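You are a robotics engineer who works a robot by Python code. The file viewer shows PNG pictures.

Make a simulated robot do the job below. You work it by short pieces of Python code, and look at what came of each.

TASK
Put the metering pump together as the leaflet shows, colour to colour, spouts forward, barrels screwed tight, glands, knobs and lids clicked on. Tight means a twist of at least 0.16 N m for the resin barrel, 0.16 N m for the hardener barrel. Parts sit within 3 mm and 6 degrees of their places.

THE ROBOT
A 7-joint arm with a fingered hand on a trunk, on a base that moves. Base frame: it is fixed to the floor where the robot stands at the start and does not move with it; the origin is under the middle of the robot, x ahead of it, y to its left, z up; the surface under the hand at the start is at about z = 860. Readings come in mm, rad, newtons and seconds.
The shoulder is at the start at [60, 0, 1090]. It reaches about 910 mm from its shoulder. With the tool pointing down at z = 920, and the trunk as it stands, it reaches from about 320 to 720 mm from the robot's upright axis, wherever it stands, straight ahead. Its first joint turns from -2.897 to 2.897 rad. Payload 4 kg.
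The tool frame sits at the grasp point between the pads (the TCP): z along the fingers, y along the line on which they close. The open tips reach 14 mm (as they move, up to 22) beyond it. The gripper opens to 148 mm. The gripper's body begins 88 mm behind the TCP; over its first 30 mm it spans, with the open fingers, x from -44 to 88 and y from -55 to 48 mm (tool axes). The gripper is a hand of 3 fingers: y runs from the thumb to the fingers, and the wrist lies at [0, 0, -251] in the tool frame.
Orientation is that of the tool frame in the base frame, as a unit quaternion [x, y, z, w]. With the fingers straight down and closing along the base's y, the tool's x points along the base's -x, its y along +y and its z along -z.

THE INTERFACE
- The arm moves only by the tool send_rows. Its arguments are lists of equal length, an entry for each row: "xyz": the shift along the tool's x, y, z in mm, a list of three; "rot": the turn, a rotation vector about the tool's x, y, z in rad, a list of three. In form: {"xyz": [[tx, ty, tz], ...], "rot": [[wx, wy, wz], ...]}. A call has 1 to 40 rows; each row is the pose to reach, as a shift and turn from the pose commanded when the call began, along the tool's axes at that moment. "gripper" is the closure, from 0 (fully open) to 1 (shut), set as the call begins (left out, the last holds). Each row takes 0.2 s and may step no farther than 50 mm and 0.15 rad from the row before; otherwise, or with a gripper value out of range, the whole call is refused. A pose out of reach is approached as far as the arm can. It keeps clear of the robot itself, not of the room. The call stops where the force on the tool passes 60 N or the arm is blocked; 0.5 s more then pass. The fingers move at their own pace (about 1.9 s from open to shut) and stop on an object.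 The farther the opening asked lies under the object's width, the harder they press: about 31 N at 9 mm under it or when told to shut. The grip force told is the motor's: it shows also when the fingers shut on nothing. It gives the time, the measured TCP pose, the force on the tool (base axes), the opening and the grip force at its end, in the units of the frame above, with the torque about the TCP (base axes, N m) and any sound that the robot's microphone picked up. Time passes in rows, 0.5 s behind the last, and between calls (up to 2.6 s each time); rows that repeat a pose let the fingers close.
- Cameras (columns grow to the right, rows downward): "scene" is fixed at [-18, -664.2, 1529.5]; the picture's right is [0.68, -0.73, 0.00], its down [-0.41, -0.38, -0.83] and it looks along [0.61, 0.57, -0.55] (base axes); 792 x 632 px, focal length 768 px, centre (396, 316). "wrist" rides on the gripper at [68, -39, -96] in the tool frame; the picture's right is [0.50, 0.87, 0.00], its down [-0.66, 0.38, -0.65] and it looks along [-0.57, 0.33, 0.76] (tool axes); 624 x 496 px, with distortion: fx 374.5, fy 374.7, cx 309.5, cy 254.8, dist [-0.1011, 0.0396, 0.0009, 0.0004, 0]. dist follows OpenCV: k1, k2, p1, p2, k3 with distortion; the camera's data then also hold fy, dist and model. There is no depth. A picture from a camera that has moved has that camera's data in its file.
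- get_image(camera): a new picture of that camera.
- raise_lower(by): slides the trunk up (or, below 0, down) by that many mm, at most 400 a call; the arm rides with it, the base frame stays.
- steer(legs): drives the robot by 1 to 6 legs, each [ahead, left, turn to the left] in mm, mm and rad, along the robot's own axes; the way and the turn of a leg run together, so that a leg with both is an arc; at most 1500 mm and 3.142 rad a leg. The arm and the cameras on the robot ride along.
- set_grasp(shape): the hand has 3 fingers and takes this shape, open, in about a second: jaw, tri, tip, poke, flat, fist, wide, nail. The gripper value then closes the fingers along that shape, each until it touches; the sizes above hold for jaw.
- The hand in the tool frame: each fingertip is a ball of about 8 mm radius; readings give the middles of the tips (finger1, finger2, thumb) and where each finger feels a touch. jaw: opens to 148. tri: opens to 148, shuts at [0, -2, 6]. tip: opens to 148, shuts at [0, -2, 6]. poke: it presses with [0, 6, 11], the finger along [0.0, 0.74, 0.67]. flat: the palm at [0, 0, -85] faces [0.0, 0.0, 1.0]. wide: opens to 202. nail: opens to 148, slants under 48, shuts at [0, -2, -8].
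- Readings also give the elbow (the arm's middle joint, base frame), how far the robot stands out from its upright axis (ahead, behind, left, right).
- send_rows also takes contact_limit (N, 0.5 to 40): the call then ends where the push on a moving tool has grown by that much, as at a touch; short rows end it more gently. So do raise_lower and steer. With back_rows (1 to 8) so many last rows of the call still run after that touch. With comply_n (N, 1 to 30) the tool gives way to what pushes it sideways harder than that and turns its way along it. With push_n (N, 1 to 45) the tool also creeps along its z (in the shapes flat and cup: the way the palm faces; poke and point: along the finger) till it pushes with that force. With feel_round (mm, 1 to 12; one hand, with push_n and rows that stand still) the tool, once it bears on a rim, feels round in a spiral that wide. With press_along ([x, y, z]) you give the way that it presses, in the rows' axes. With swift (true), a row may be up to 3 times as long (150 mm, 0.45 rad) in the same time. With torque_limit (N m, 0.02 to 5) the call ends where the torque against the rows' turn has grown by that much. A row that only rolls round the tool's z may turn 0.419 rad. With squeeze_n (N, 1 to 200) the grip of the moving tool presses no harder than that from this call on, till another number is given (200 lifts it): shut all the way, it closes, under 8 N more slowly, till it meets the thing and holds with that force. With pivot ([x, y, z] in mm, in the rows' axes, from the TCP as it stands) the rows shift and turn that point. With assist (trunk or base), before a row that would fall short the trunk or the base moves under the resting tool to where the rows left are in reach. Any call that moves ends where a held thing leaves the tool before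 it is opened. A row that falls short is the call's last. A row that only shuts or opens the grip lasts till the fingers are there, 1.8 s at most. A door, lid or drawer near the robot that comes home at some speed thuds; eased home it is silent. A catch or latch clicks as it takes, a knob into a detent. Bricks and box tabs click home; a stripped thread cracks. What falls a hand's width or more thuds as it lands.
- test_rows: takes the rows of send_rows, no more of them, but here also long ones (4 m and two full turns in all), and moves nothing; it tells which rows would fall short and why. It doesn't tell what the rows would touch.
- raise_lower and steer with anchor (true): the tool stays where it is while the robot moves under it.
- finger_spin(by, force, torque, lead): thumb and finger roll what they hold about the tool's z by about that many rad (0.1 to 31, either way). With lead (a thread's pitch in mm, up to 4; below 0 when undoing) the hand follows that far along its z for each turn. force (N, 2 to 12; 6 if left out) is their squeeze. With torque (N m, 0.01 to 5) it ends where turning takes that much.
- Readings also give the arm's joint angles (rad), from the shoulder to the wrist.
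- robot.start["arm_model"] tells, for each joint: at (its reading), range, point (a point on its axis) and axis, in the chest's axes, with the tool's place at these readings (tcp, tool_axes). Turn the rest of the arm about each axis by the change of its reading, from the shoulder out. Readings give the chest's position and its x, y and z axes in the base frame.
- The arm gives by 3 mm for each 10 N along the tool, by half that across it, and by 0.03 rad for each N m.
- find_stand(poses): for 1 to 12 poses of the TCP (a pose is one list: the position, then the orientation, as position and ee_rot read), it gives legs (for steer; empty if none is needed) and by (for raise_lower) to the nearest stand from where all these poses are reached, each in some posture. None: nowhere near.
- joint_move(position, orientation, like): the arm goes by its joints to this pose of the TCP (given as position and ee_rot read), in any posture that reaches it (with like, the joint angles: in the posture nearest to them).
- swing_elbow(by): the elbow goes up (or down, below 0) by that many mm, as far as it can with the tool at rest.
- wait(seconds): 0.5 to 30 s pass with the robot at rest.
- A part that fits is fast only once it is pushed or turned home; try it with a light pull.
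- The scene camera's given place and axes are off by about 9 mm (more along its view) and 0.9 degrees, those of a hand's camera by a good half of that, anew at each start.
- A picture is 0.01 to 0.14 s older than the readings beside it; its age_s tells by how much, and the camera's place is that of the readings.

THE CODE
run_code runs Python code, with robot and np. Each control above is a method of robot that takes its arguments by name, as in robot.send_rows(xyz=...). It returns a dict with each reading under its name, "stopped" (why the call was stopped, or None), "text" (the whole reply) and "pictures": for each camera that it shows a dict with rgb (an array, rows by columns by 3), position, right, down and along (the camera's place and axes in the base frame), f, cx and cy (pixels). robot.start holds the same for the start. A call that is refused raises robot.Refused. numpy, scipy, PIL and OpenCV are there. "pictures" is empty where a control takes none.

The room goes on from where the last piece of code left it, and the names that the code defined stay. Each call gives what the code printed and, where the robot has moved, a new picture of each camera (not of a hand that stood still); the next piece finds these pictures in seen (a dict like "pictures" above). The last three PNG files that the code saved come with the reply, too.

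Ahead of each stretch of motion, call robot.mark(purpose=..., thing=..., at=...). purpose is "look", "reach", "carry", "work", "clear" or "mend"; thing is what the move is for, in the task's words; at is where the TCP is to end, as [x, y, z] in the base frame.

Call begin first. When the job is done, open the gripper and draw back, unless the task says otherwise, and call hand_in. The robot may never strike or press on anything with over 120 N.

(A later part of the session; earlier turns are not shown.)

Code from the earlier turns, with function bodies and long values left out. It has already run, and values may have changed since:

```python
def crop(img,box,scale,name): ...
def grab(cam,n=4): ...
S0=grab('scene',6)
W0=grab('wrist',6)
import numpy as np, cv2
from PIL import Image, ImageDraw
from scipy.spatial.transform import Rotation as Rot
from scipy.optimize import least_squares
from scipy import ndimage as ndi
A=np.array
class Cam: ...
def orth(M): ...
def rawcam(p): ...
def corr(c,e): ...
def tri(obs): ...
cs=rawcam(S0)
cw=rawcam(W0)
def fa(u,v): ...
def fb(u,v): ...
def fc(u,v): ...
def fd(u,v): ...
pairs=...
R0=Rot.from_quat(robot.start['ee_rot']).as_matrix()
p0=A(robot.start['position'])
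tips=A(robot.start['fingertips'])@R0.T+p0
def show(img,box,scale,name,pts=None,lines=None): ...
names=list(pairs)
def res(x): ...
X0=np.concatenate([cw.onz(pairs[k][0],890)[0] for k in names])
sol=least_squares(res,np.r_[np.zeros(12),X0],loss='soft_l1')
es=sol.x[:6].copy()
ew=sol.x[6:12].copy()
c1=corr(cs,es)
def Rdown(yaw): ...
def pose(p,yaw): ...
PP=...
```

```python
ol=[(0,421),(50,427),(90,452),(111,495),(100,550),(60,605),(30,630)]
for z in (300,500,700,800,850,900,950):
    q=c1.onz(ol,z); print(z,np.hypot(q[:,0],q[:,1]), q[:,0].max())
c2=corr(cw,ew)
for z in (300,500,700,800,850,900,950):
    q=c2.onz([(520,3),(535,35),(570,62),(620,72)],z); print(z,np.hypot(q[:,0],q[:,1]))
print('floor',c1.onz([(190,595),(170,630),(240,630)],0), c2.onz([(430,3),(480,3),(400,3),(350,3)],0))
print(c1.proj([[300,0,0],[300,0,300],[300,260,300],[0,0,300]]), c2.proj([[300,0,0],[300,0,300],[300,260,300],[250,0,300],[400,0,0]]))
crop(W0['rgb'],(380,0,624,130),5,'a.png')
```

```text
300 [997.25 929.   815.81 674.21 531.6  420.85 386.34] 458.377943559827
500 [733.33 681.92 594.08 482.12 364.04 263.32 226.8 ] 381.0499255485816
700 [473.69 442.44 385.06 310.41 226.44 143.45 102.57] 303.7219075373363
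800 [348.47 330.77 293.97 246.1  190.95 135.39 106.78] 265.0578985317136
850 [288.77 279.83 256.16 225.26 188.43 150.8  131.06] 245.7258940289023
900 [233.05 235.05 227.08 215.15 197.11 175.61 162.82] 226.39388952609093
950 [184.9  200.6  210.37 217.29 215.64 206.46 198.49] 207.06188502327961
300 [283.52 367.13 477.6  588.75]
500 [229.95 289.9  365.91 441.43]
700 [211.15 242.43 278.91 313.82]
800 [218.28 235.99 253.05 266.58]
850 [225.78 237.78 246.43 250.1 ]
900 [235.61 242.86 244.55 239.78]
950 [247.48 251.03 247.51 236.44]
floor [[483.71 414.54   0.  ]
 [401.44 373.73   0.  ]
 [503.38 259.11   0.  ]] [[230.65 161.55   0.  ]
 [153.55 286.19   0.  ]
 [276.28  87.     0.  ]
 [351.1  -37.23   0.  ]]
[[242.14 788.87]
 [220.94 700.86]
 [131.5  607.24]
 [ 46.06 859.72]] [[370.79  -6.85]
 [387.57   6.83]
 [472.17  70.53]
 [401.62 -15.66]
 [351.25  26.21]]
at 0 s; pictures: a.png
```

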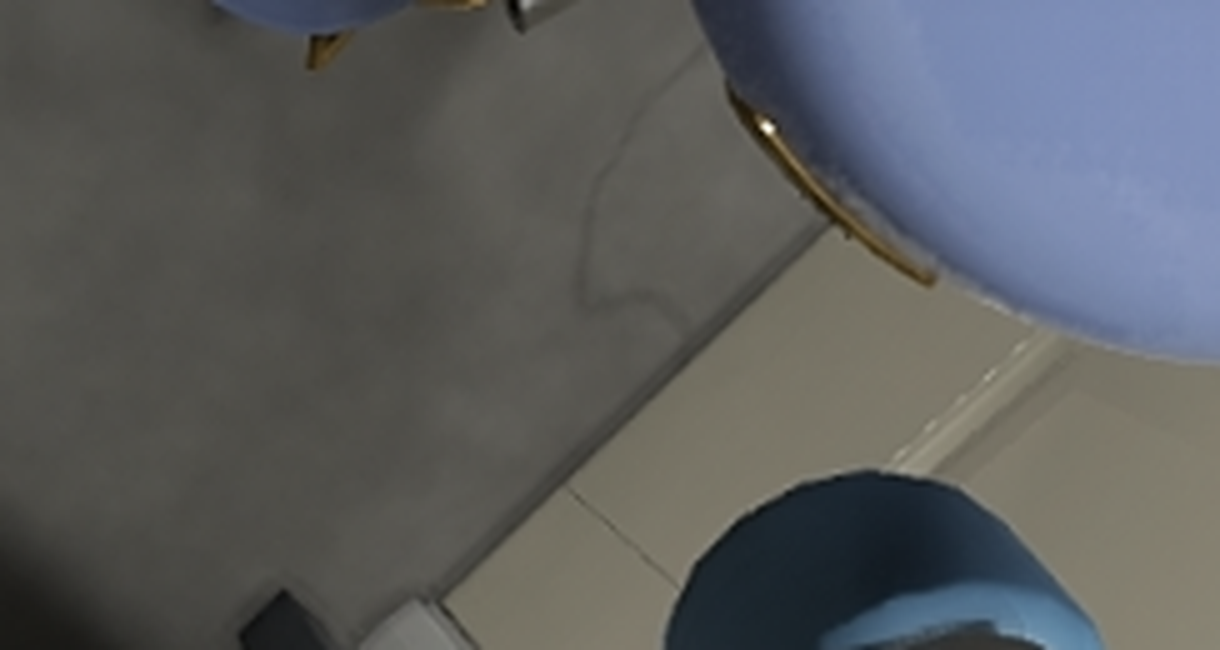

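```python
lib2 = r'''
import pickle
def Rdown(yaw): return Rot.from_euler('z',yaw,degrees=True).as_matrix()@np.diag([-1.,1,-1])
def yaw_of(R): 
    y=np.degrees(np.arctan2(-R[0,1],R[1,1])); return y
class St: pass
def upd(r,cmd=None,quiet=False):
    st.r=r; st.p=A(r['position']); st.R=Rot.from_quat(r['ee_rot']).as_matrix()
    if cmd is None: st.cp,st.cR=st.p.copy(),st.R.copy()
    else: st.cp,st.cR=cmd
    st.log.append({k:v for k,v in r.items() if k!='pictures'})
    if not quiet:
        tilt=Rot.from_matrix(st.R@Rdown(yaw_of(st.R)).T).as_rotvec()*1e3
        print('t',r.get('time_s'),'p',st.p,'yaw %.1f'%yaw_of(st.R),'tilt',tilt[:2].round(1),'p-cmd',st.p-st.cp,'F',r.get('ft_force'),'T',r.get('torque'),'gap',r.get('finger_gap'),'gf',r.get('finger_force'),'STOP:' if r['stopped'] else '',r['stopped'] or '')
        known=('time_s','position','ee_rot','ft_force','torque','finger_gap','finger_force','shape','fingertips','joint angles','elbow','trunk travel','robot x','stands out','chest ')
        for l in r['text'].split('\n'):
            if not l.startswith(known): print('   >',l)
    return r
def send(poses,quiet=False,**kw):
    xyz=[(st.cR.T@(A(p)-st.cp)).tolist() for p,R in poses]
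    rot=[];prev=np.zeros(3)
    for p,R in poses:
        v=Rot.from_matrix(st.cR.T@R).as_rotvec(); n=np.linalg.norm(v)
        if n>1e-6:
            alt=v-2*np.pi*v/n
            if np.linalg.norm(alt-prev)<np.linalg.norm(v-prev): v=alt
        rot.append(v.tolist()); prev=v
    if kw.pop('test',False):
        r=robot.test_rows(xyz=xyz,rot=rot); print(r['text']); return r
    r=robot.send_rows(xyz=xyz,rot=rot,**kw)
    free=(not r['stopped']) and not any(k in kw for k in('push_n','comply_n'))
    return upd(r,(A(poses[-1][0],float),poses[-1][1]) if free else None,quiet)
def curve(pts,rad=40):
    pts=[A(p,float) for p in pts]; out=[pts[0]]
    for i in range(1,len(pts)-1):
        a,b,c=pts[i-1],pts[i],pts[i+1]; la,lc=np.linalg.norm(a-b),np.linalg.norm(c-b)
        if la<1e-6 or lc<1e-6: continue
        rr=rad[i-1] if hasattr(rad,'__len__') else rad
        p=b+(a-b)/la*min(rr,la*(.5 if i>1 else .9)); q=b+(c-b)/lc*min(rr,lc*(.5 if i<len(pts)-2 else .9))
        for t in np.linspace(0,1,15): out.append((1-t)**2*p+2*t*(1-t)*b+t*t*q)
    out.append(pts[-1]); return A(out)
def plan(way,yaw=None,rad=40,v=38,w=.125,span=(0,1),R1=None,nmin=2):
    C=curve([st.cp]+list(way),rad); s=np.r_[0,np.cumsum(np.linalg.norm(np.diff(C,axis=0),axis=1))]; L=s[-1]
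    if R1 is None: R1=st.cR if yaw is None else Rdown(yaw)
    dv=Rot.from_matrix(R1@st.cR.T).as_rotvec()
    if yaw is not None:
        if abs((yaw-st.yaw))>170 and np.sign(dv[2])!=np.sign(yaw-st.yaw): dv=dv-2*np.pi*dv/np.linalg.norm(dv)
    ang=np.linalg.norm(dv)
    def prof(n):
        k=min(3,n/2); t=np.arange(n)+.5; sp=np.minimum(1,np.minimum(t,n-t)/k); return np.cumsum(sp)/sp.sum()
    for n in range(nmin,41):
        u=prof(n); P=np.stack([np.interp(u*L,s,C[:,i]) for i in range(3)],1)
        f=np.clip((u-span[0])/(span[1]-span[0]),0,1)
        if np.max(np.diff(np.r_[0,u]))*L<=v and np.max(np.diff(np.r_[0,f]))*ang<=w: break
    return [(P[i],Rot.from_rotvec(dv*f[i]).as_matrix()@st.cR) for i in range(n)]
def go(way,yaw=None,rad=40,v=38,w=.125,span=(0,1),R1=None,nmin=2,**kw):
    t=kw.get('test',False)
    r=send(plan(way,yaw,rad,v,w,span,R1,nmin),**kw)
    if yaw is not None and not t: st.yaw=yaw
    return r
def hold(n=1,**kw): return send([(st.cp,st.cR)]*n,**kw)
def snap(name,nw=4,ns=2):
    W=grab('wrist',nw); S=grab('scene',ns)
    V[name]=dict(w=W,s=S,p=st.p.copy(),R=st.R.copy(),cp=st.cp.copy(),cR=st.cR.copy(),tips=A(st.r['fingertips']),q=A(st.r['joint angles']))
    pickle.dump(V[name],open('v_%s.pkl'%name,'wb'))
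    return V[name]
'''
open('lib2.py','w').write(lib2); exec(lib2)
st=St(); st.log=[]; st.yaw=0; V={}
upd(robot.start)
V['start']=dict(w=W0,s=S0,p=st.p.copy(),R=st.R.copy(),cp=st.p.copy(),cR=st.R.copy(),tips=A(robot.start['fingertips']),q=A(robot.start['joint angles']))
robot.mark(purpose='reach',thing='red valve',at=[450,-272,1163])
r=robot.steer(legs=[[90,-115,0]]); upd(r); print(r['text'])
v=snap('a1'); c=rawcam(v['w']); print((c.p-st.p)@st.R, Rot.from_matrix((R0.T@cw.R).T@(st.R.T@c.R)).as_rotvec()*1e3)
```

```text
t 0.0 p [ 359.9 -157.5 1162.9] yaw 0.0 tilt [ 2. -2.] p-cmd [0. 0. 0.] F [-0.5, 1.0, 0.3] T [0.04, 0.02, 0.0] gap 147.8 gf 0.1  
t 1.8 p [ 449.6 -273.9 1163.3] yaw 0.0 tilt [ 2. -2.] p-cmd [0. 0. 0.] F [-0.5, -0.9, -0.8] T [0.0, -0.01, -0.01] gap 147.8 gf 0.0  
time_s: 1.8
position: [449.6, -273.9, 1163.3]
ee_rot: [0.0, 1.0, 0.001, 0.001]
ft_force: [-0.5, -0.9, -0.8]
torque: [0.0, -0.01, -0.01]
finger_gap: 147.8
finger_force: 0.0
shape: jaw
fingertips: [[71.2, 40.9, 6.0], [-70.7, 40.7, 6.4], [0.1, -82.1, 5.8]]
joint angles: [-1.084, -0.379, -1.229, 1.792, -0.356, 1.487, -1.66]
elbow: [129.0, -234.9, 1408.0]
trunk travel left (down, up): [-525.0, 65.0]
robot x, y, heading: [91.5, -115.9, -0.002]
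stands out: [443.0, 352.0, 320.0, 321.0]
chest position: [89.4, -116.2, 1090.3]
chest axes: [[1.0, -0.0001, 0.0001], [0.0001, 1.0, -0.0002], [-0.0001, 0.0002, 1.0]]
[ 68.41 -38.21 -97.21] [-0.12 -0.69  1.03]
at 2 s; pictures: scene, wrist
```

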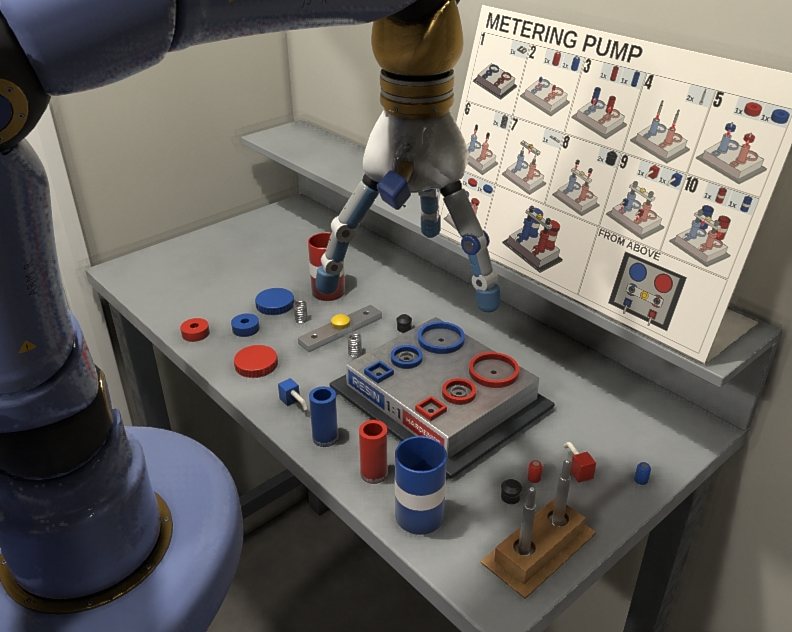

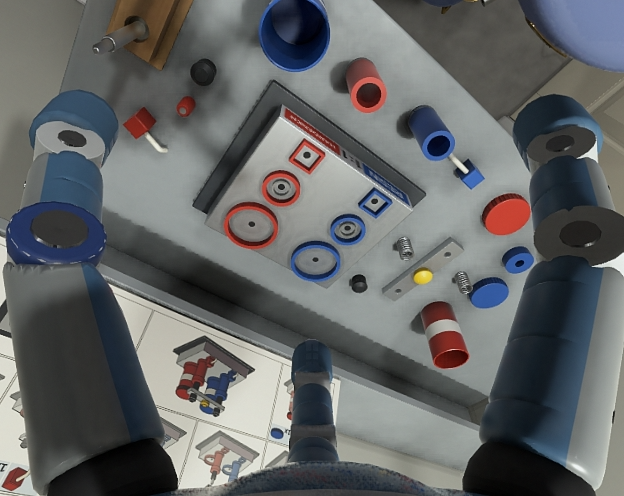

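```python
robot.mark(purpose='reach',thing='red valve',at=[562,-362,884])
go([[530,-305,1040]],yaw=-75,gripper=0.6)
print(st.r['fingertips'],st.r['joint angles'],st.r['elbow'])
v=snap('a2'); c=rawcam(v['w']); print((c.p-st.p)@st.R, (c.p-st.cp)@st.cR)
```

```text
t 4.9 p [ 530.5 -303.6 1039.6] yaw -75.0 tilt [-4.4  0.9] p-cmd [ 0.5  1.4 -0.4] F [0.0, -0.2, 0.3] T [-0.02, -0.02, 0.05] gap 59.5 gf 0.0  
   > joints allow a turn about the tool's z of: [3.491, -3.142]
[[31.9, 18.8, 5.8], [-32.1, 18.6, 5.9], [0.2, -37.8, 5.0]] [-1.869, -0.417, -2.112, 1.792, -0.394, 1.154, -0.377] [225.8, -254.6, 1390.8]
[ 66.49 -40.19 -97.69] [ 68.14 -39.1  -97.1 ]
at 5 s; pictures: scene, wrist
```

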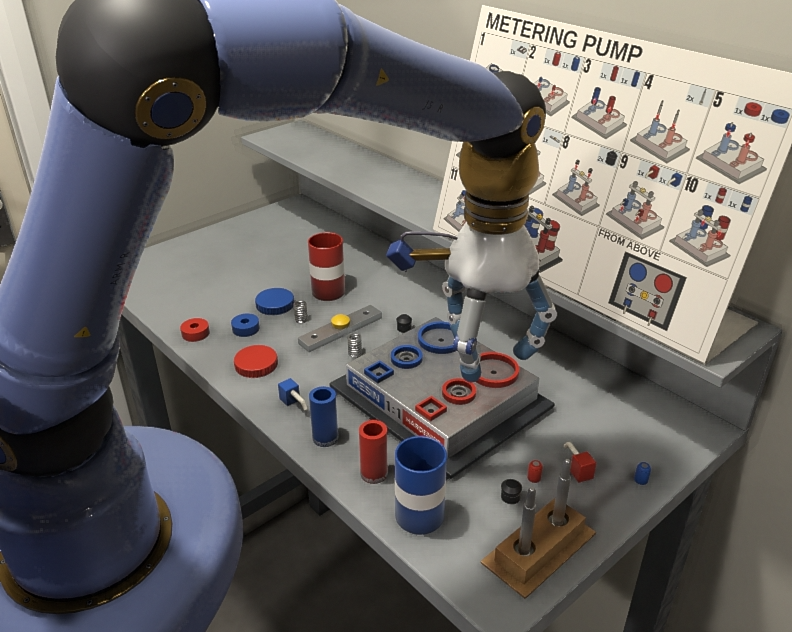

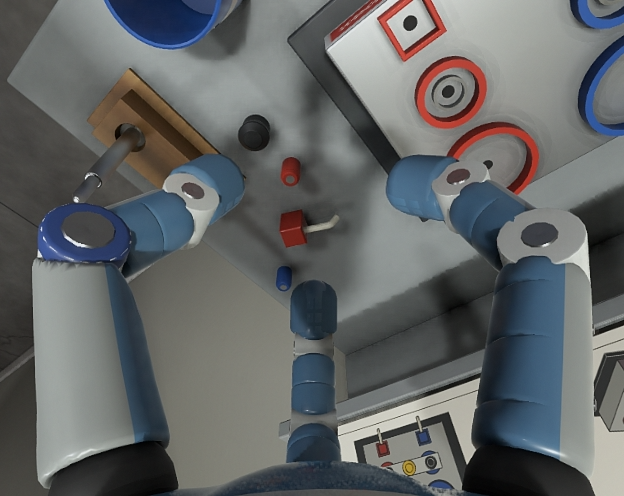

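```python
v=snap('a2',10,3)
crop(v['w']['rgb'],(360,0,560,200),6,'a.png')
crop(v['w']['rgb'],(225,100,355,300),6,'b.png')
crop(V['a1']['w']['rgb'],(180,60,440,300),5,'c.png')
```

```text
at 5 s; pictures: a.png, b.png, c.png
```

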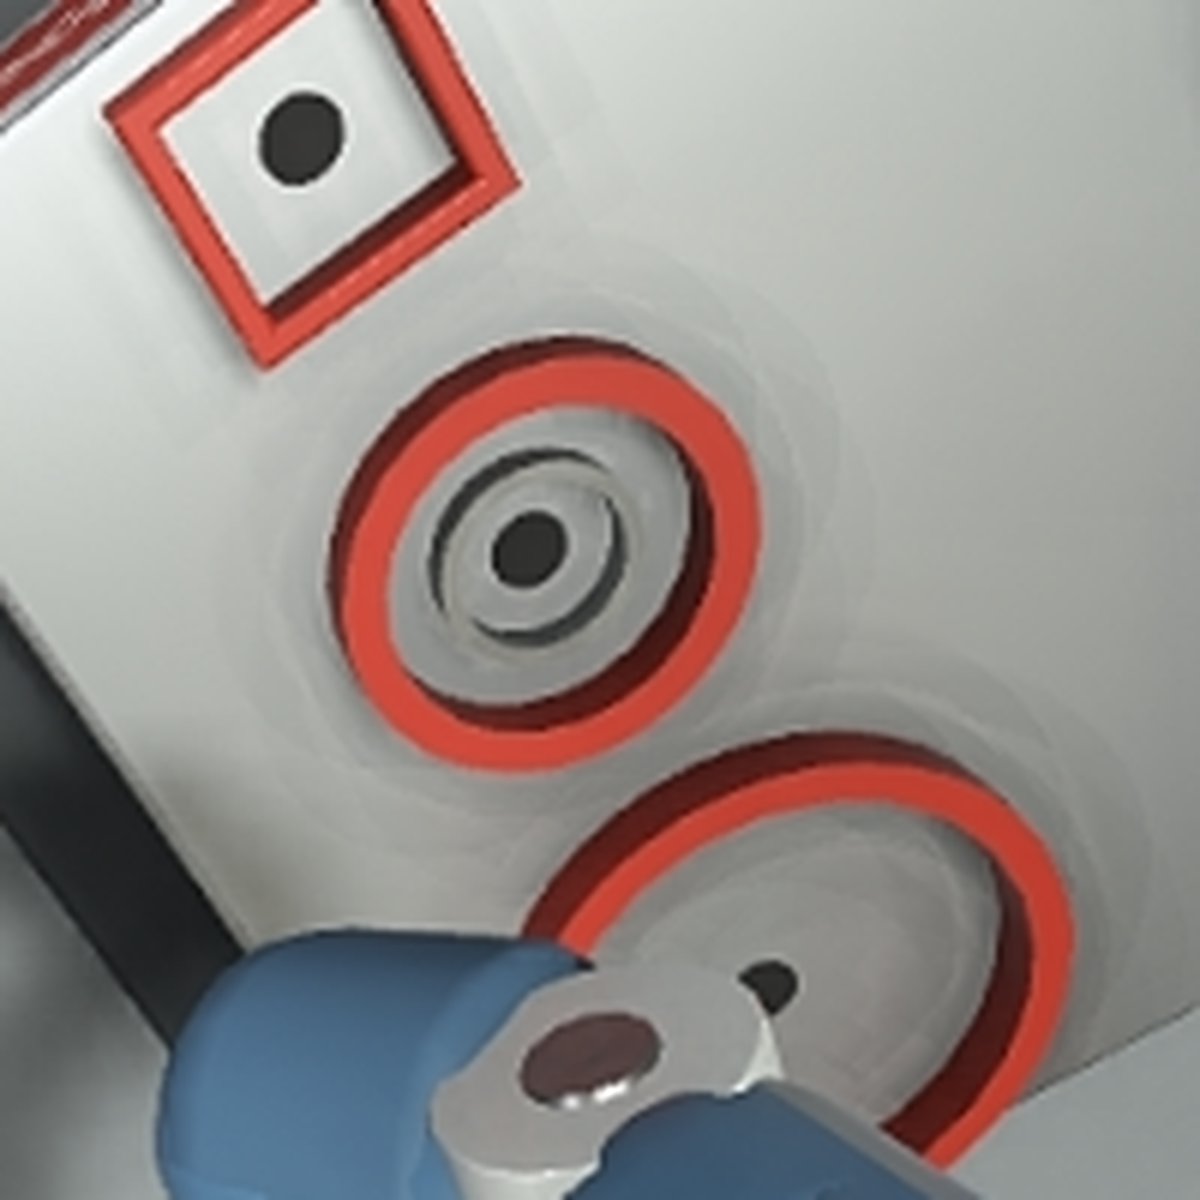

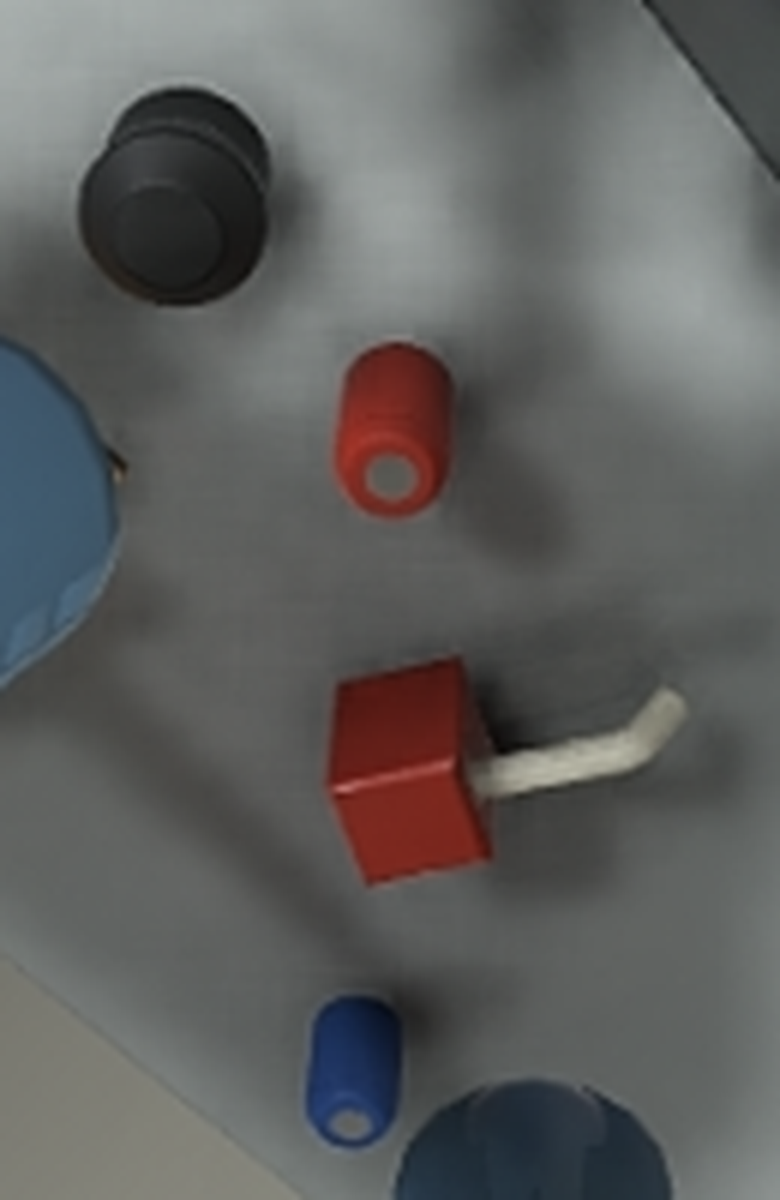

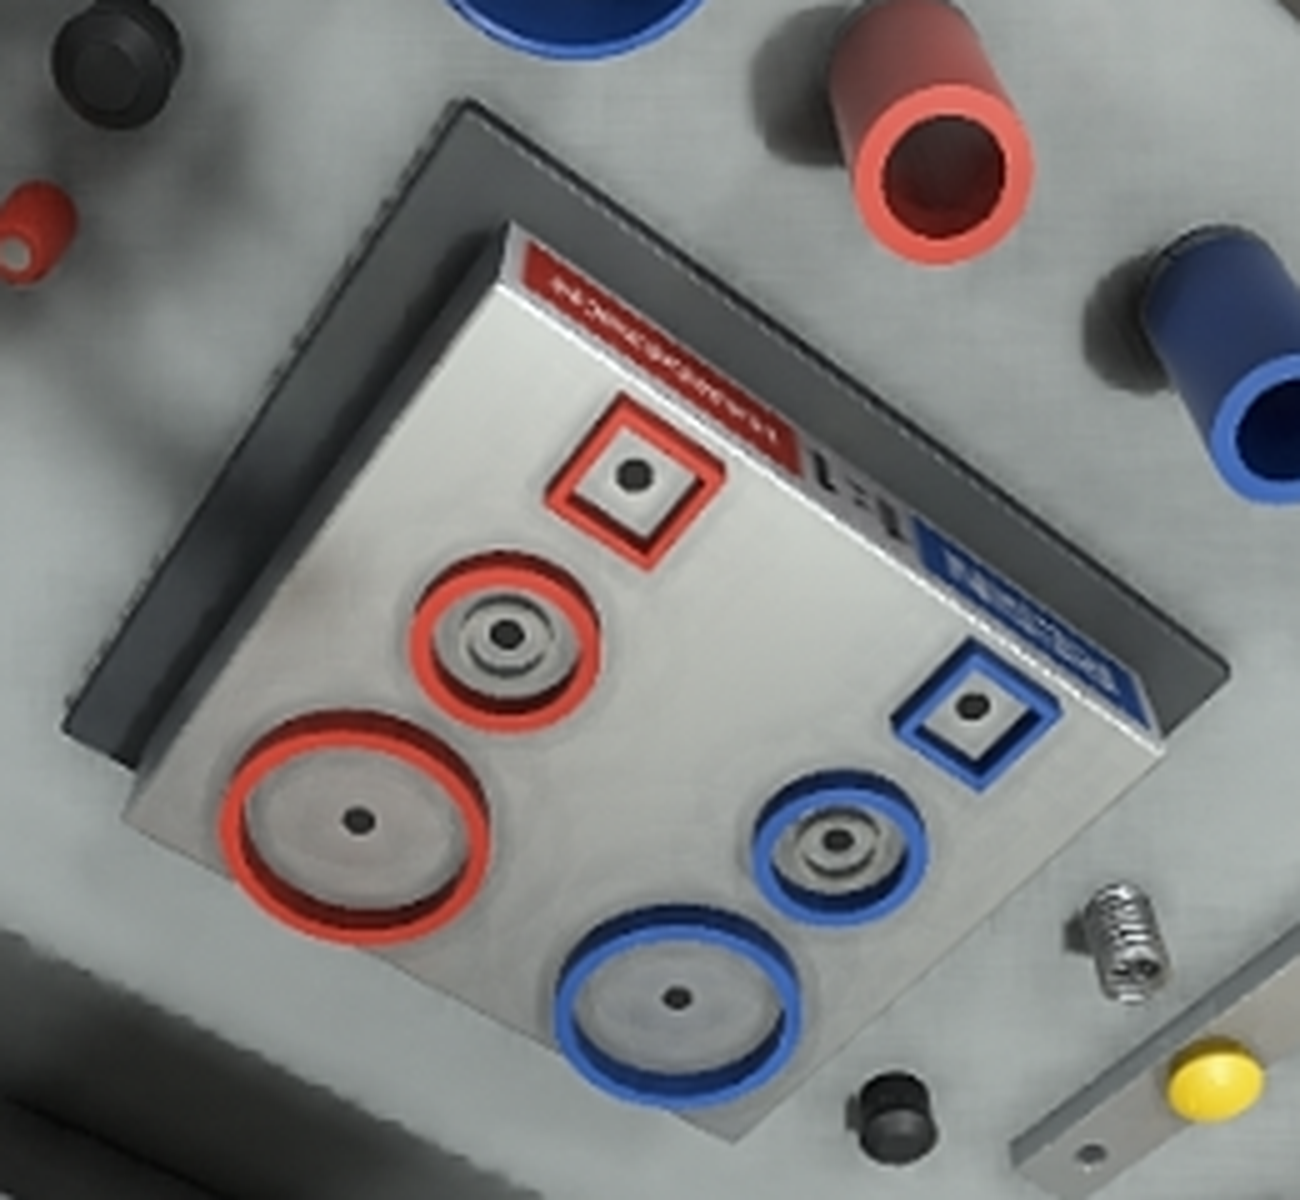

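```python
lib3=r'''
MT=A([68.,-39.2,-96.6])
def blob(img,uv,rad,dark=True,ch=None):
    g=img.astype(float).mean(2) if ch is None else img.astype(float)@A(ch,float)
    u,v=uv
    for it in range(4):
        x0,y0=int(u-rad-2),int(v-rad-2); n=int(2*rad+5)
        x0=max(x0,0);y0=max(y0,0)
        w=g[y0:y0+n,x0:x0+n]; yy,xx=np.mgrid[y0:y0+w.shape[0],x0:x0+w.shape[1]]+.5
        d=np.hypot(xx-u,yy-v); w=w if dark else -w
        lo=np.percentile(w[d<max(rad*.4,1)],30); hi=np.median(w[(d>rad*.8)&(d<rad*1.1)])
        m=np.clip(((lo+.8*(hi-lo))-w)/(.6*(hi-lo)),0,1)*(d<rad)
        u,v=(m*xx).sum()/m.sum(),(m*yy).sum()/m.sum()
    return u,v
def vcam(name,cam):
    if cam=='s': return corr(cs,es)
    c=corr(rawcam(V[name]['w']),ew)
    if 'e' in V[name]: c=corr(c,V[name]['e'])
    return c
def bundle(OBS,X0,cons=None,free=('start',),verbose=True):
    global es,ew
    names=sorted({k for o in OBS.values() for k in o}); views=sorted({v for v,c in OBS if c=='w'})
    raw={v:rawcam(V[v]['w']) for v in views}; nv=len(views)
    idx={k:i for i,k in enumerate(names)}
    pk={key:(A([idx[k] for k in o]),A([o[k][:2] for k in o]),A([o[k][2] for k in o])) for key,o in OBS.items()}
    def res(x,rep=False):
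        X=x[12+6*nv:].reshape(-1,3); r=[]
        for (v,c),(ii,uv,sg) in pk.items():
            if c=='s': cam=corr(cs,x[:6])
            else:
                j=views.index(v); cam=corr(corr(raw[v],x[6:12]),x[12+6*j:18+6*j])
            e=cam.proj(X[ii])-uv; r.append((e/sg[:,None]).ravel())
            if rep: print(v,c,'rms %.2f'%np.sqrt((e**2).mean()),[(names[i],ee.round(1).tolist()) for i,ee,s in zip(ii,e,sg) if np.abs(ee).max()>2.5*s])
        r+=[x[:3]/9,x[3:6]/15,x[6:9]/3.5,x[9:12]/7]
        for j,v in enumerate(views):
            r+=[x[12+6*j:15+6*j]/.25,x[15+6*j:18+6*j]/.7]
        if cons: r.append(A(cons(dict(zip(names,X)))))
        return np.concatenate(r)
    x0=np.r_[es,ew,np.zeros(6*nv),np.concatenate([X0[k] for k in names])]
    sol=least_squares(res,x0,loss='soft_l1',x_scale=1.0)
    if verbose: res(sol.x,True)
    es=sol.x[:6].copy(); ew=sol.x[6:12].copy()
    sd=np.sqrt(np.diag(np.linalg.pinv(sol.jac.T@sol.jac)))
    print('es',es,'ew',ew,'sd',sd[6:12],'cost',sol.cost)
    for j,v in enumerate(views):
        V[v]['e']=sol.x[12+6*j:18+6*j].copy()
        if verbose: print(v,V[v]['e'])
    X=dict(zip(names,sol.x[12+6*nv:].reshape(-1,3))); SD=dict(zip(names,sd[12+6*nv:].reshape(-1,3)))
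    return X,SD
'''
open('lib3.py','w').write(lib3); exec(lib3)
OBS={('start','w'):{},('start','s'):{},('a1','w'):{},('a2','w'):{}}
dots=['rsq','rbar','rtank','bsq','bbar','btank']
for k,(w,s) in pairs.items():
    if k in dots:
        OBS['start','w'][k]=(*blob(W0['rgb'],w,4.6),.15); OBS['start','s'][k]=(*blob(S0['rgb'],s,4),.2)
    elif k not in('knob1','Bspout'):
        sg=.8 if k in('Rlid','Blid','Rtanktop','Btank_top','plate1','plate2') else .4
        OBS['start','w'][k]=(*w,sg); OBS['start','s'][k]=(*s,sg)
def f1(u,v): return (180+u/5,60+v/5)
def f2(u,v): return (360+u/6,v/6)
def f3(u,v): return (225+u/6,100+v/6)
for k,uv in dict(rsq=(634,475),rbar=(507,634),rtank=(359,821),bsq=(973,706),bbar=(838,840),btank=(677,998)).items():
    OBS['a1','w'][k]=(*blob(V['a1']['w']['rgb'],f1(*uv),5),.15)
for k,uv in dict(plate1=(466,101),plate2=(1230,672),Rbarrel_top=(943,176),yh2=(1091,1156),rvalve=(13,254),knob2=(110,76),cFR=(502,285),cFL=(1165,748),cBR=(123,819),cBL=(733,1141)).items():
    OBS['a1','w'][k]=(*f1(*uv),.5)
for k,uv in dict(rsq=(301,138),rbar=(528,549)).items(): OBS['a2','w'][k]=(*blob(V['a2']['w']['rgb'],f2(*uv),10),.15)
for k,uv in dict(rvalve=(391,477),bvalve=(349,1122),knob2=(169,234),rs1=(330,790),rs2=(457,762),rs3=(494,857),rs4=(367,886)).items(): OBS['a2','w'][k]=(*f3(*uv),.3)
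for k,uv in dict(rvalve=(396,261),bvalve=(1046,272),knob2=(248,388),rs2=(612,212),rs3=(705,189),rs4=(758,253),rs1=(670,279)).items(): OBS['start','s'][k]=(*fd(*uv),.4)
for k,uv in dict(cFR=(560,549),cFL=(1158,892),cBL=(903,1189)).items(): OBS['start','w'][k]=(*fa(*uv),.5)
for k,uv in dict(cFR=(746,545),cFL=(491,362),cBL=(715,243),cBR=(972,396)).items(): OBS['start','s'][k]=(*fc(*uv),.6)
X0={k:corr(cs,es).onz(o[:2],890)[0] for k,o in OBS['start','s'].items()}
def cons(D):
    return [(D[a][2]-D[b][2])/.2 for a,b in [('rsq','bsq'),('rsq','rtank'),('rsq','btank'),('rbar','bbar'),('plate1','plate2'),('yh1','yh2'),('Rlid','Blid'),('Bgland','Rgland'),('Bbarrel_top','Rbarrel_top'),('Btank_top','Rtanktop'),('rvalve','bvalve'),('cFR','cFL'),('cFR','cBL'),('cFR','cBR'),('rs1','rs2'),('rs1','rs3'),('rs1','rs4')]]
X,SD=bundle(OBS,X0,cons)
for k in X: print(k,X[k],SD[k])
```

```text
start w rms 0.34 []
start s rms 0.34 [('rbar', [-0.1, 1.2])]
a1 w rms 0.25 []
a2 w rms 0.12 []
es [ 7.1  15.71  3.35 -5.49 10.29 13.3 ] ew [-3.63 -2.15 -8.54 -6.35  4.29 -4.55] sd [1.03 3.92 4.66 3.16 2.93 3.25] cost 29.05097603843437
a1 [-0.03 -0.07 -0.    0.27  0.04 -0.47]
a2 [ 0.   -0.01 -0.02 -0.01  0.01  0.05]
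start [ 0.02  0.07  0.   -0.32 -0.01  0.33]
Bbarrel_top [ 447.29 -132.71  926.89] [1.02 0.96 6.29]
Bgland [532.87 128.85 871.44] [2.96 3.78 7.04]
Blid [601.85 142.63 873.03] [4.15 4.79 7.44]
Btank_top [ 428.4  -302.08  953.07] [0.98 0.78 6.34]
Rbarrel_top [ 443.21 -219.39  926.92] [0.76 0.7  6.29]
Rgland [475.48 175.45 871.45] [2.73 4.08 7.04]
Rlid [484.21  45.19 873.03] [2.91 3.64 7.44]
Rtanktop [684.9  107.18 953.06] [3.31 3.37 6.35]
bbar [ 588.07 -142.37  904.99] [1.12 1.13 6.32]
bsq [ 541.15 -136.92  905.09] [1.   1.01 6.3 ]
btank [ 652.12 -149.    905.09] [1.28 1.29 6.31]
bvalve [ 640.89 -457.66  881.42] [1.24 1.19 6.28]
cBL [ 691.44 -107.05  903.68] [1.87 1.69 6.36]
cBR [ 670.85 -293.6   903.7 ] [1.62 1.22 6.36]
cFL [528.55 -90.16 903.7 ] [1.36 1.3  6.36]
cFR [ 509.57 -275.57  903.69] [0.91 0.82 6.36]
knob2 [ 519.62 -359.66  877.65] [0.69 0.77 6.26]
plate1 [ 492.12 -294.25  865.74] [0.96 0.87 6.5 ]
plate2 [517.64 -67.63 865.75] [1.51 1.64 6.51]
rbar [ 578.59 -237.18  905.07] [0.93 0.88 6.32]
rs1 [ 589.94 -406.25  884.12] [0.95 0.96 6.27]
rs2 [ 599.14 -389.3   884.14] [1.   1.01 6.27]
rs3 [ 615.67 -398.36  884.06] [1.04 1.02 6.27]
rs4 [ 606.21 -415.67  884.17] [1.02 1.01 6.27]
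rsq [ 530.84 -232.03  905.08] [0.77 0.77 6.3 ]
rtank [ 641.69 -244.11  905.07] [1.14 1.07 6.3 ]
rvalve [ 561.7  -363.68  881.42] [0.8  0.83 6.27]
yh1 [575.46  24.61 870.17] [2.21 2.19 6.65]
yh2 [669.96  11.27 870.15] [2.54 2.37 6.65]
at 5 s; pictures: none, as the robot has not moved
```

```python
lib4=r'''
def circ(c,r,th,N=None):
    if N is None: return A(c)+r*np.stack([np.cos(th),np.sin(th),0*th],1)
    N=A(N)/np.linalg.norm(N); e1=A([1.,0,0])-N*N[0]; e1/=np.linalg.norm(e1); e2=np.cross(N,e1)
    return A(c)+r*(np.cos(th)[:,None]*e1+np.sin(th)[:,None]*e2)
def findedge(img,uv,nrm,w,ch=None,thr=6):
    t=np.arange(-w-1,w+1.01,.25); tg=np.stack([-nrm[:,1],nrm[:,0]],1)
    pr=0
    for o in(-.6,0,.6):
        q=uv[:,None,:]+t[None,:,None]*nrm[:,None,:]+o*tg[:,None,:]
        pr=pr+np.stack([ndi.map_coordinates(img[:,:,k].astype(float),[q[...,1]-.5,q[...,0]-.5],order=1,mode='nearest') for k in range(3)],-1)/3
    g=ndi.gaussian_filter1d(pr,2.0,axis=1,order=1)*4
    m=np.linalg.norm(g,axis=2)/1.732 if ch is None else np.maximum(g@A(ch,float),0)
    wt=np.exp(-.5*(t/(w*.9))**2); mm=m*wt
    pk=(m[:,1:-1]>=m[:,:-2])&(m[:,1:-1]>m[:,2:]); mm=np.where(np.pad(pk,((0,0),(1,1)))&(np.abs(t)<=w),mm,0)
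    i=np.clip(mm.argmax(1),1,len(t)-2); j=np.arange(len(uv)); a,b,c=m[j,i-1],m[j,i],m[j,i+1]
    d=t[i]+.25*np.clip(.5*(a-c)/np.minimum(a-2*b+c,-1e-9),-1,1)
    ok=(mm.max(1)>0)&(b>thr)&(uv[:,0]>3)&(uv[:,1]>3)&(uv[:,0]<img.shape[1]-3)&(uv[:,1]<img.shape[0]-3)
    return uv+d[:,None]*nrm,ok
def arc(cam,c,r,kind='all',n=48,half=75,N=None):
    a0=np.arctan2(cam.p[1]-c[1],cam.p[0]-c[0])
    if kind=='all': th=np.linspace(0,2*np.pi,n,endpoint=False)
    elif kind=='near': th=a0+np.radians(np.linspace(-half,half,n//2))
    elif kind=='far': th=a0+np.pi+np.radians(np.linspace(-half,half,n//2))
    else: th=a0+np.radians(np.linspace(kind[0],kind[1],max(4,int(n*abs(kind[1]-kind[0])/360))))
    return circ(c,r,th,N)
def sil(cam,c,r,z0,z1,side,n=10,N=None):
    # silhouette line of an upright cylinder whose axis passes c
    N=A([0,0,1.]) if N is None else A(N)/np.linalg.norm(N); c=A(c,float)
    d=cam.p-c; d=d-N*(d@N); D=np.linalg.norm(d); d/=D; e=np.cross(N,d); ca=r/D
    off=r*(ca*d+side*np.sqrt(1-ca*ca)*e)
    return c+off+((np.linspace(z0,z1,n)-c[2])/N[2])[:,None]*N
def seg(a,b,n=8,m=.12): return A(a)+np.linspace(m,1-m,n)[:,None]*(A(b)-A(a))
def fit(model,x0,views,prior=None,ws=(3,2,1.5,1.2),name=None,scale=None,pad=12,thr=6,pr=True):
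    """model(x,cam,key)-> list of polylines (n,3) or (polyline,ch)"""
    x=A(x0,float); x00=x.copy(); C={v:vcam(*v) for v in views}
    def lines(x,v): return [(L if isinstance(L,tuple) else (L,None)) for L in model(x,C[v],v)]
    for w in ws:
        M={}
        for v in views:
            img=V[v[0]][v[1]]['rgb']; Q=[];Nn=[];OK=[]
            for L,ch in lines(x,v):
                uv=C[v].proj(L); t=np.gradient(uv,axis=0); t/=np.linalg.norm(t,axis=1)[:,None]+1e-9; nr=np.stack([t[:,1],-t[:,0]],1)
                if ch is not None:
                    # ch grows toward the inside (side of the part's middle)
                    cen=C[v].proj(ch[1])[0]; nr=nr*np.sign(((cen-uv)*nr).sum(1)+1e-9)[:,None]
                q,ok=findedge(img,uv,nr,w,None if ch is None else ch[0],thr); Q.append(q);Nn.append(nr);OK.append(ok)
            M[v]=(np.vstack(Q),np.vstack(Nn),np.concatenate(OK))
        def res(x):
            r=[]
            for v in views:
                q,nr,ok=M[v]; uv=C[v].proj(np.vstack([L for L,_ in lines(x,v)])); r.append((((uv-q)*nr).sum(1))[ok]/.3)
            if prior is not None: r.append((x-x00)/A(prior))
            return np.concatenate(r)
        sol=least_squares(res,x,loss='cauchy'); x=sol.x
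    sd=np.sqrt(np.diag(np.linalg.pinv(sol.jac.T@sol.jac))); rr=sol.fun[:len(sol.fun)-(len(x) if prior is not None else 0)]*.3
    if pr: print('fit',x,'sd',sd,'med %.2f in %.2f n %d'%(np.median(np.abs(rr)),(np.abs(rr)<.5).mean(),len(rr)))
    if name:
        tiles=[]
        for v in views:
            Ls=[C[v].proj(L) for L,_ in lines(x,v)]; al=np.vstack(Ls); lo=np.floor(al.min(0)-pad).astype(int); hi=np.ceil(al.max(0)+pad).astype(int)
            s=scale or min(10,max(1,int(480/max(hi-lo))))
            im=Image.fromarray(V[v[0]][v[1]]['rgb']).crop((*lo,*hi)); im=im.resize((im.width*s,im.height*s),Image.BICUBIC); d=ImageDraw.Draw(im)
            for uv in Ls:
                for u,vv in (uv-lo)*s: d.ellipse([u-1,vv-1,u+1,vv+1],fill=(0,255,0))
            tiles.append(im)
        if name=='+': TILES.extend(tiles)
        else: sheet(tiles,name)
    return x
TILES=[]
def sheet(tiles,name,W=1500):
    x=y=h=0;pos=[];wm=0
    for t in tiles:
        if x+t.width>W and x>0: x=0;y+=h;h=0
        pos.append((x,y)); x+=t.width; h=max(h,t.height); wm=max(wm,x)
    im=Image.new('RGB',(wm,y+h))
    for t,p in zip(tiles,pos): im.paste(t,p)
    im.save(name)
    if tiles is TILES: TILES.clear()
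def tile(v,c,box,s):
    im=Image.fromarray(V[v][c]['rgb']).crop(tuple(int(b) for b in box)); return im.resize((int(im.width*s),int(im.height*s)),Image.BICUBIC)
def around(v,c,X,half,s):
    u=vcam(v,c).proj(X)[0].round(); return tile(v,c,(u[0]-half,u[1]-half,u[0]+half,u[1]+half),s)
'''
open('lib4.py','w').write(lib4); exec(lib4)
ZB=904.9
def ringm(x,cam,v): 
    c=[x[0],x[1],x[2]]
    return [arc(cam,c,x[3]),arc(cam,c,x[4]),arc(cam,[x[0],x[1],x[5]],x[3],'near',half=50),arc(cam,[x[0],x[1],x[5]],x[4],'far',half=50)]
vs=[('a2','w'),('a1','w'),('start','w')]
xr=fit(ringm,[*X['rbar'][:2],912,20,15.5,904],vs,name='+')
xt=fit(ringm,[*X['rtank'][:2],912,31,27.5,904],vs,name='+')
xs=fit(ringm,[*X['rbar'][:2],908,9.7,8,904],vs[:1],prior=[.2,.2,3,3,3,.3],name='+')
def tube(x,cam,v): return [arc(cam,x[:3],x[3]),arc(cam,x[:3],x[4]),sil(cam,x[:3],x[3],880,x[2]-3,1),sil(cam,x[:3],x[3],880,x[2]-3,-1)]
vs2=[('a1','w'),('start','w'),('start','s')]
xb=fit(tube,[*X['Rbarrel_top'],15,10],vs2,name='+')
xbb=fit(tube,[*X['Bbarrel_top'],15,10],vs2)
sheet(TILES,'a.png')
```

```text
fit [ 578.62 -237.23  912.63   20.91   16.45  904.89] sd [0.09 0.03 0.16 0.03 0.03 0.17] med 0.12 in 0.97 n 432
fit [ 642.3  -244.06  913.34   31.65   27.24  904.49] sd [0.17 0.04 0.19 0.04 0.05 0.21] med 0.12 in 0.95 n 380
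fit [ 579.13 -237.18  904.09   10.5     8.45  904.09] sd [0.17 0.04 0.36 0.05 0.04 0.34] med 0.08 in 0.88 n 129
fit [ 443.49 -219.17  926.84   15.85   10.95] sd [0.05 0.04 0.11 0.03 0.04] med 0.17 in 0.92 n 332
fit [ 447.61 -132.38  927.12   15.82   10.92] sd [0.06 0.07 0.15 0.04 0.04] med 0.17 in 0.97 n 346
at 5 s; pictures: a.png
```

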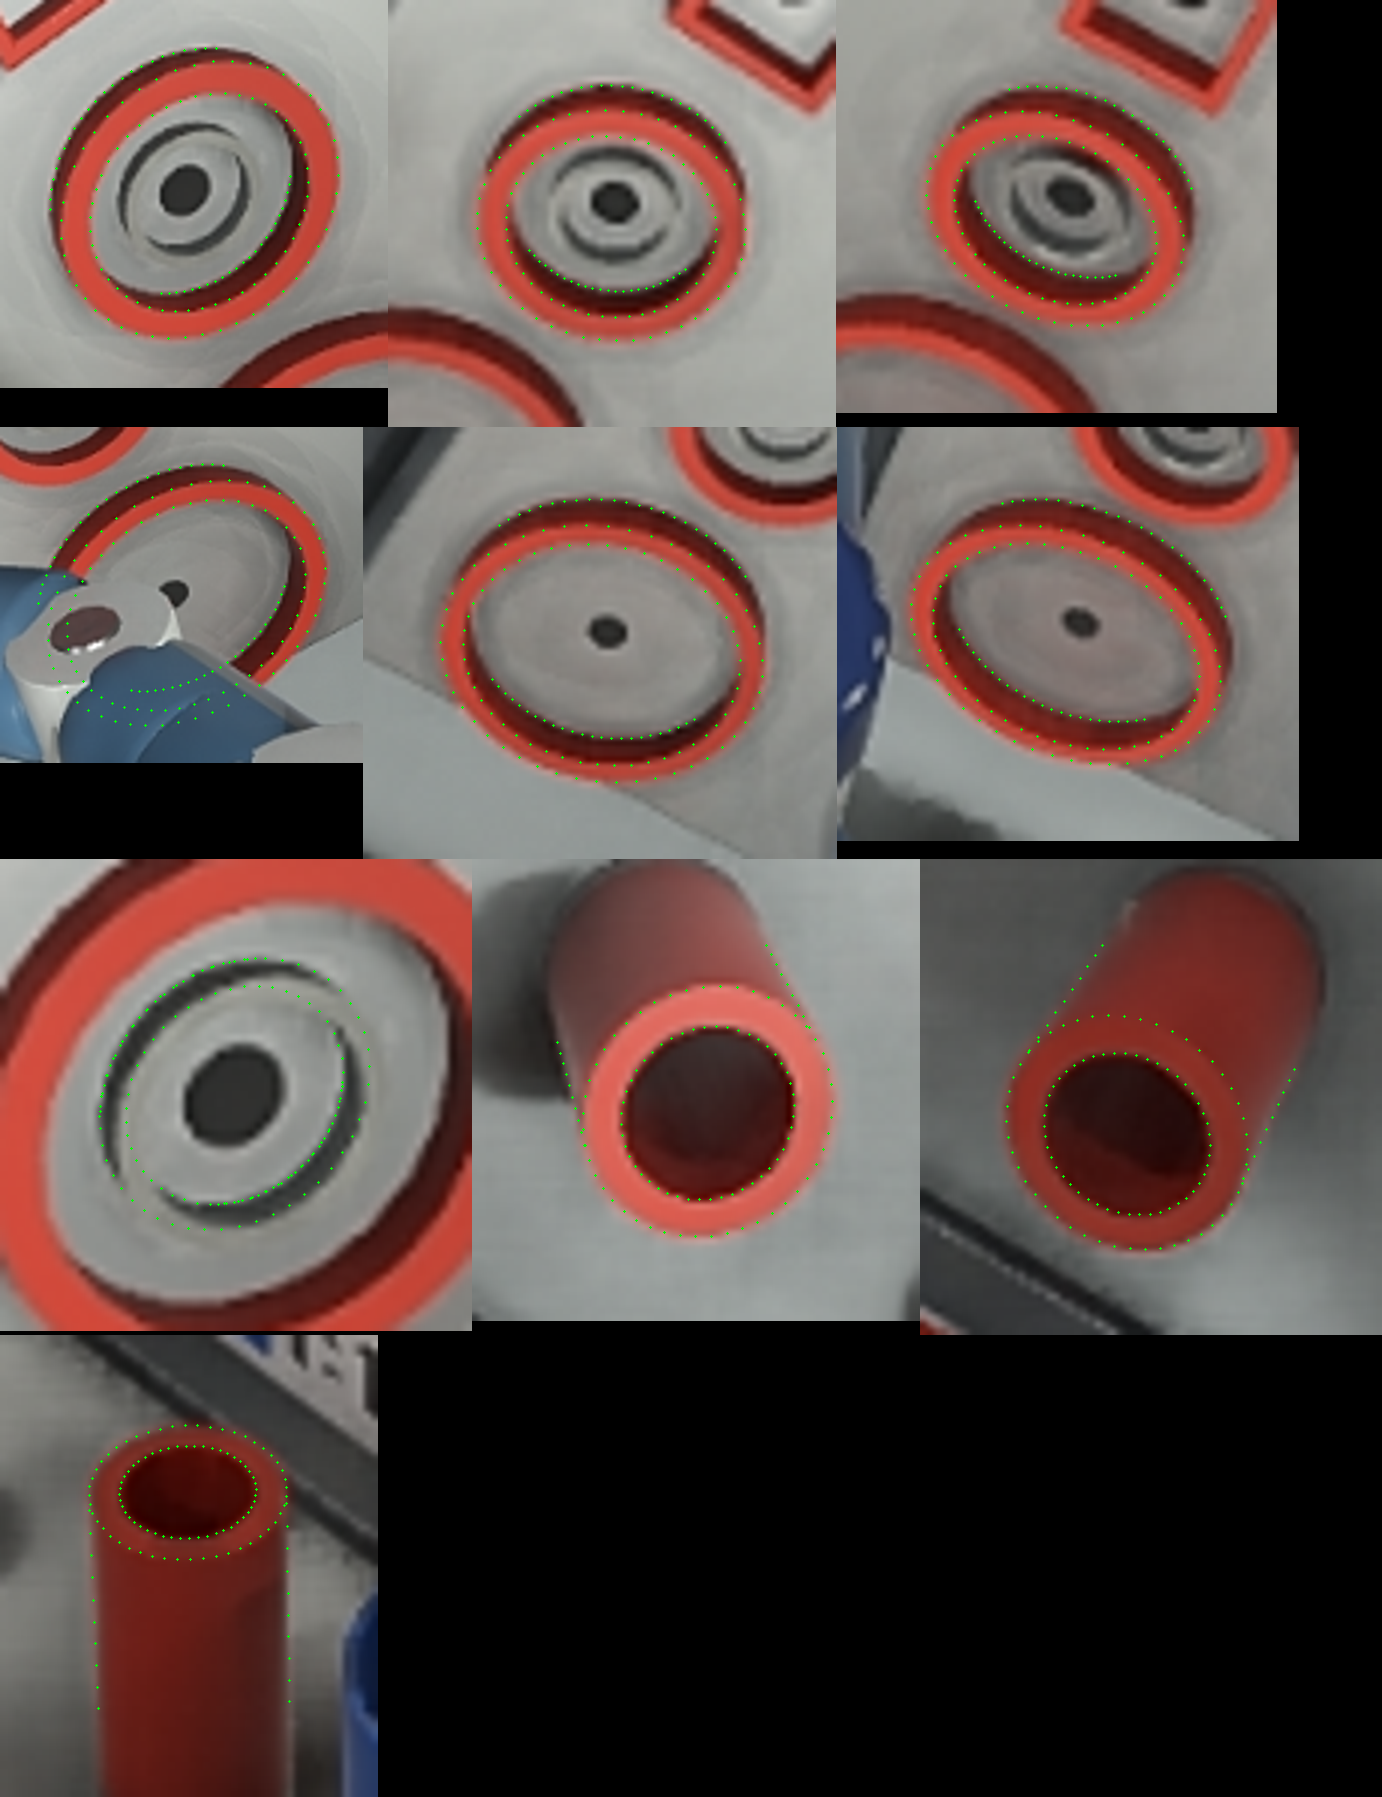

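```python
go([[560,-360,975],[561.7,-363.7,915]],yaw=-145,gripper=0.76,span=(0,.75))
print(st.r['fingertips'],st.r['joint angles'])
v=snap('a3',6,2); c=rawcam(v['w']); print((c.p-st.p)@st.R, (c.p-st.cp)@st.cR)
cw3=vcam('a3','w')
show(v['w']['rgb'],(150,30,470,330),4,'a.png',cw3.proj([X[k] for k in('rvalve','knob2','rs1','rs2','rs3','rs4','bvalve')]+list(v['tips']@st.cR.T+st.cp)))
```

```text
t 8.6 p [ 562.4 -363.4  914.7] yaw -145.0 tilt [0.7 4.4] p-cmd [ 0.7  0.3 -0.3] F [-0.5, 0.2, -0.9] T [0.0, 0.0, -0.01] gap 36.0 gf 0.1  
   > joints allow a turn about the tool's z of: [2.269, -4.189]
[[22.1, 13.1, 6.0], [-22.6, 12.5, 6.1], [-0.1, -26.5, 6.2]] [-1.965, -0.784, -2.229, 1.712, -0.717, 1.019, 0.955]
[ 66.6  -39.5  -97.39] [ 67.64 -39.07 -97.  ]
at 9 s; pictures: scene, wrist, a.png
```

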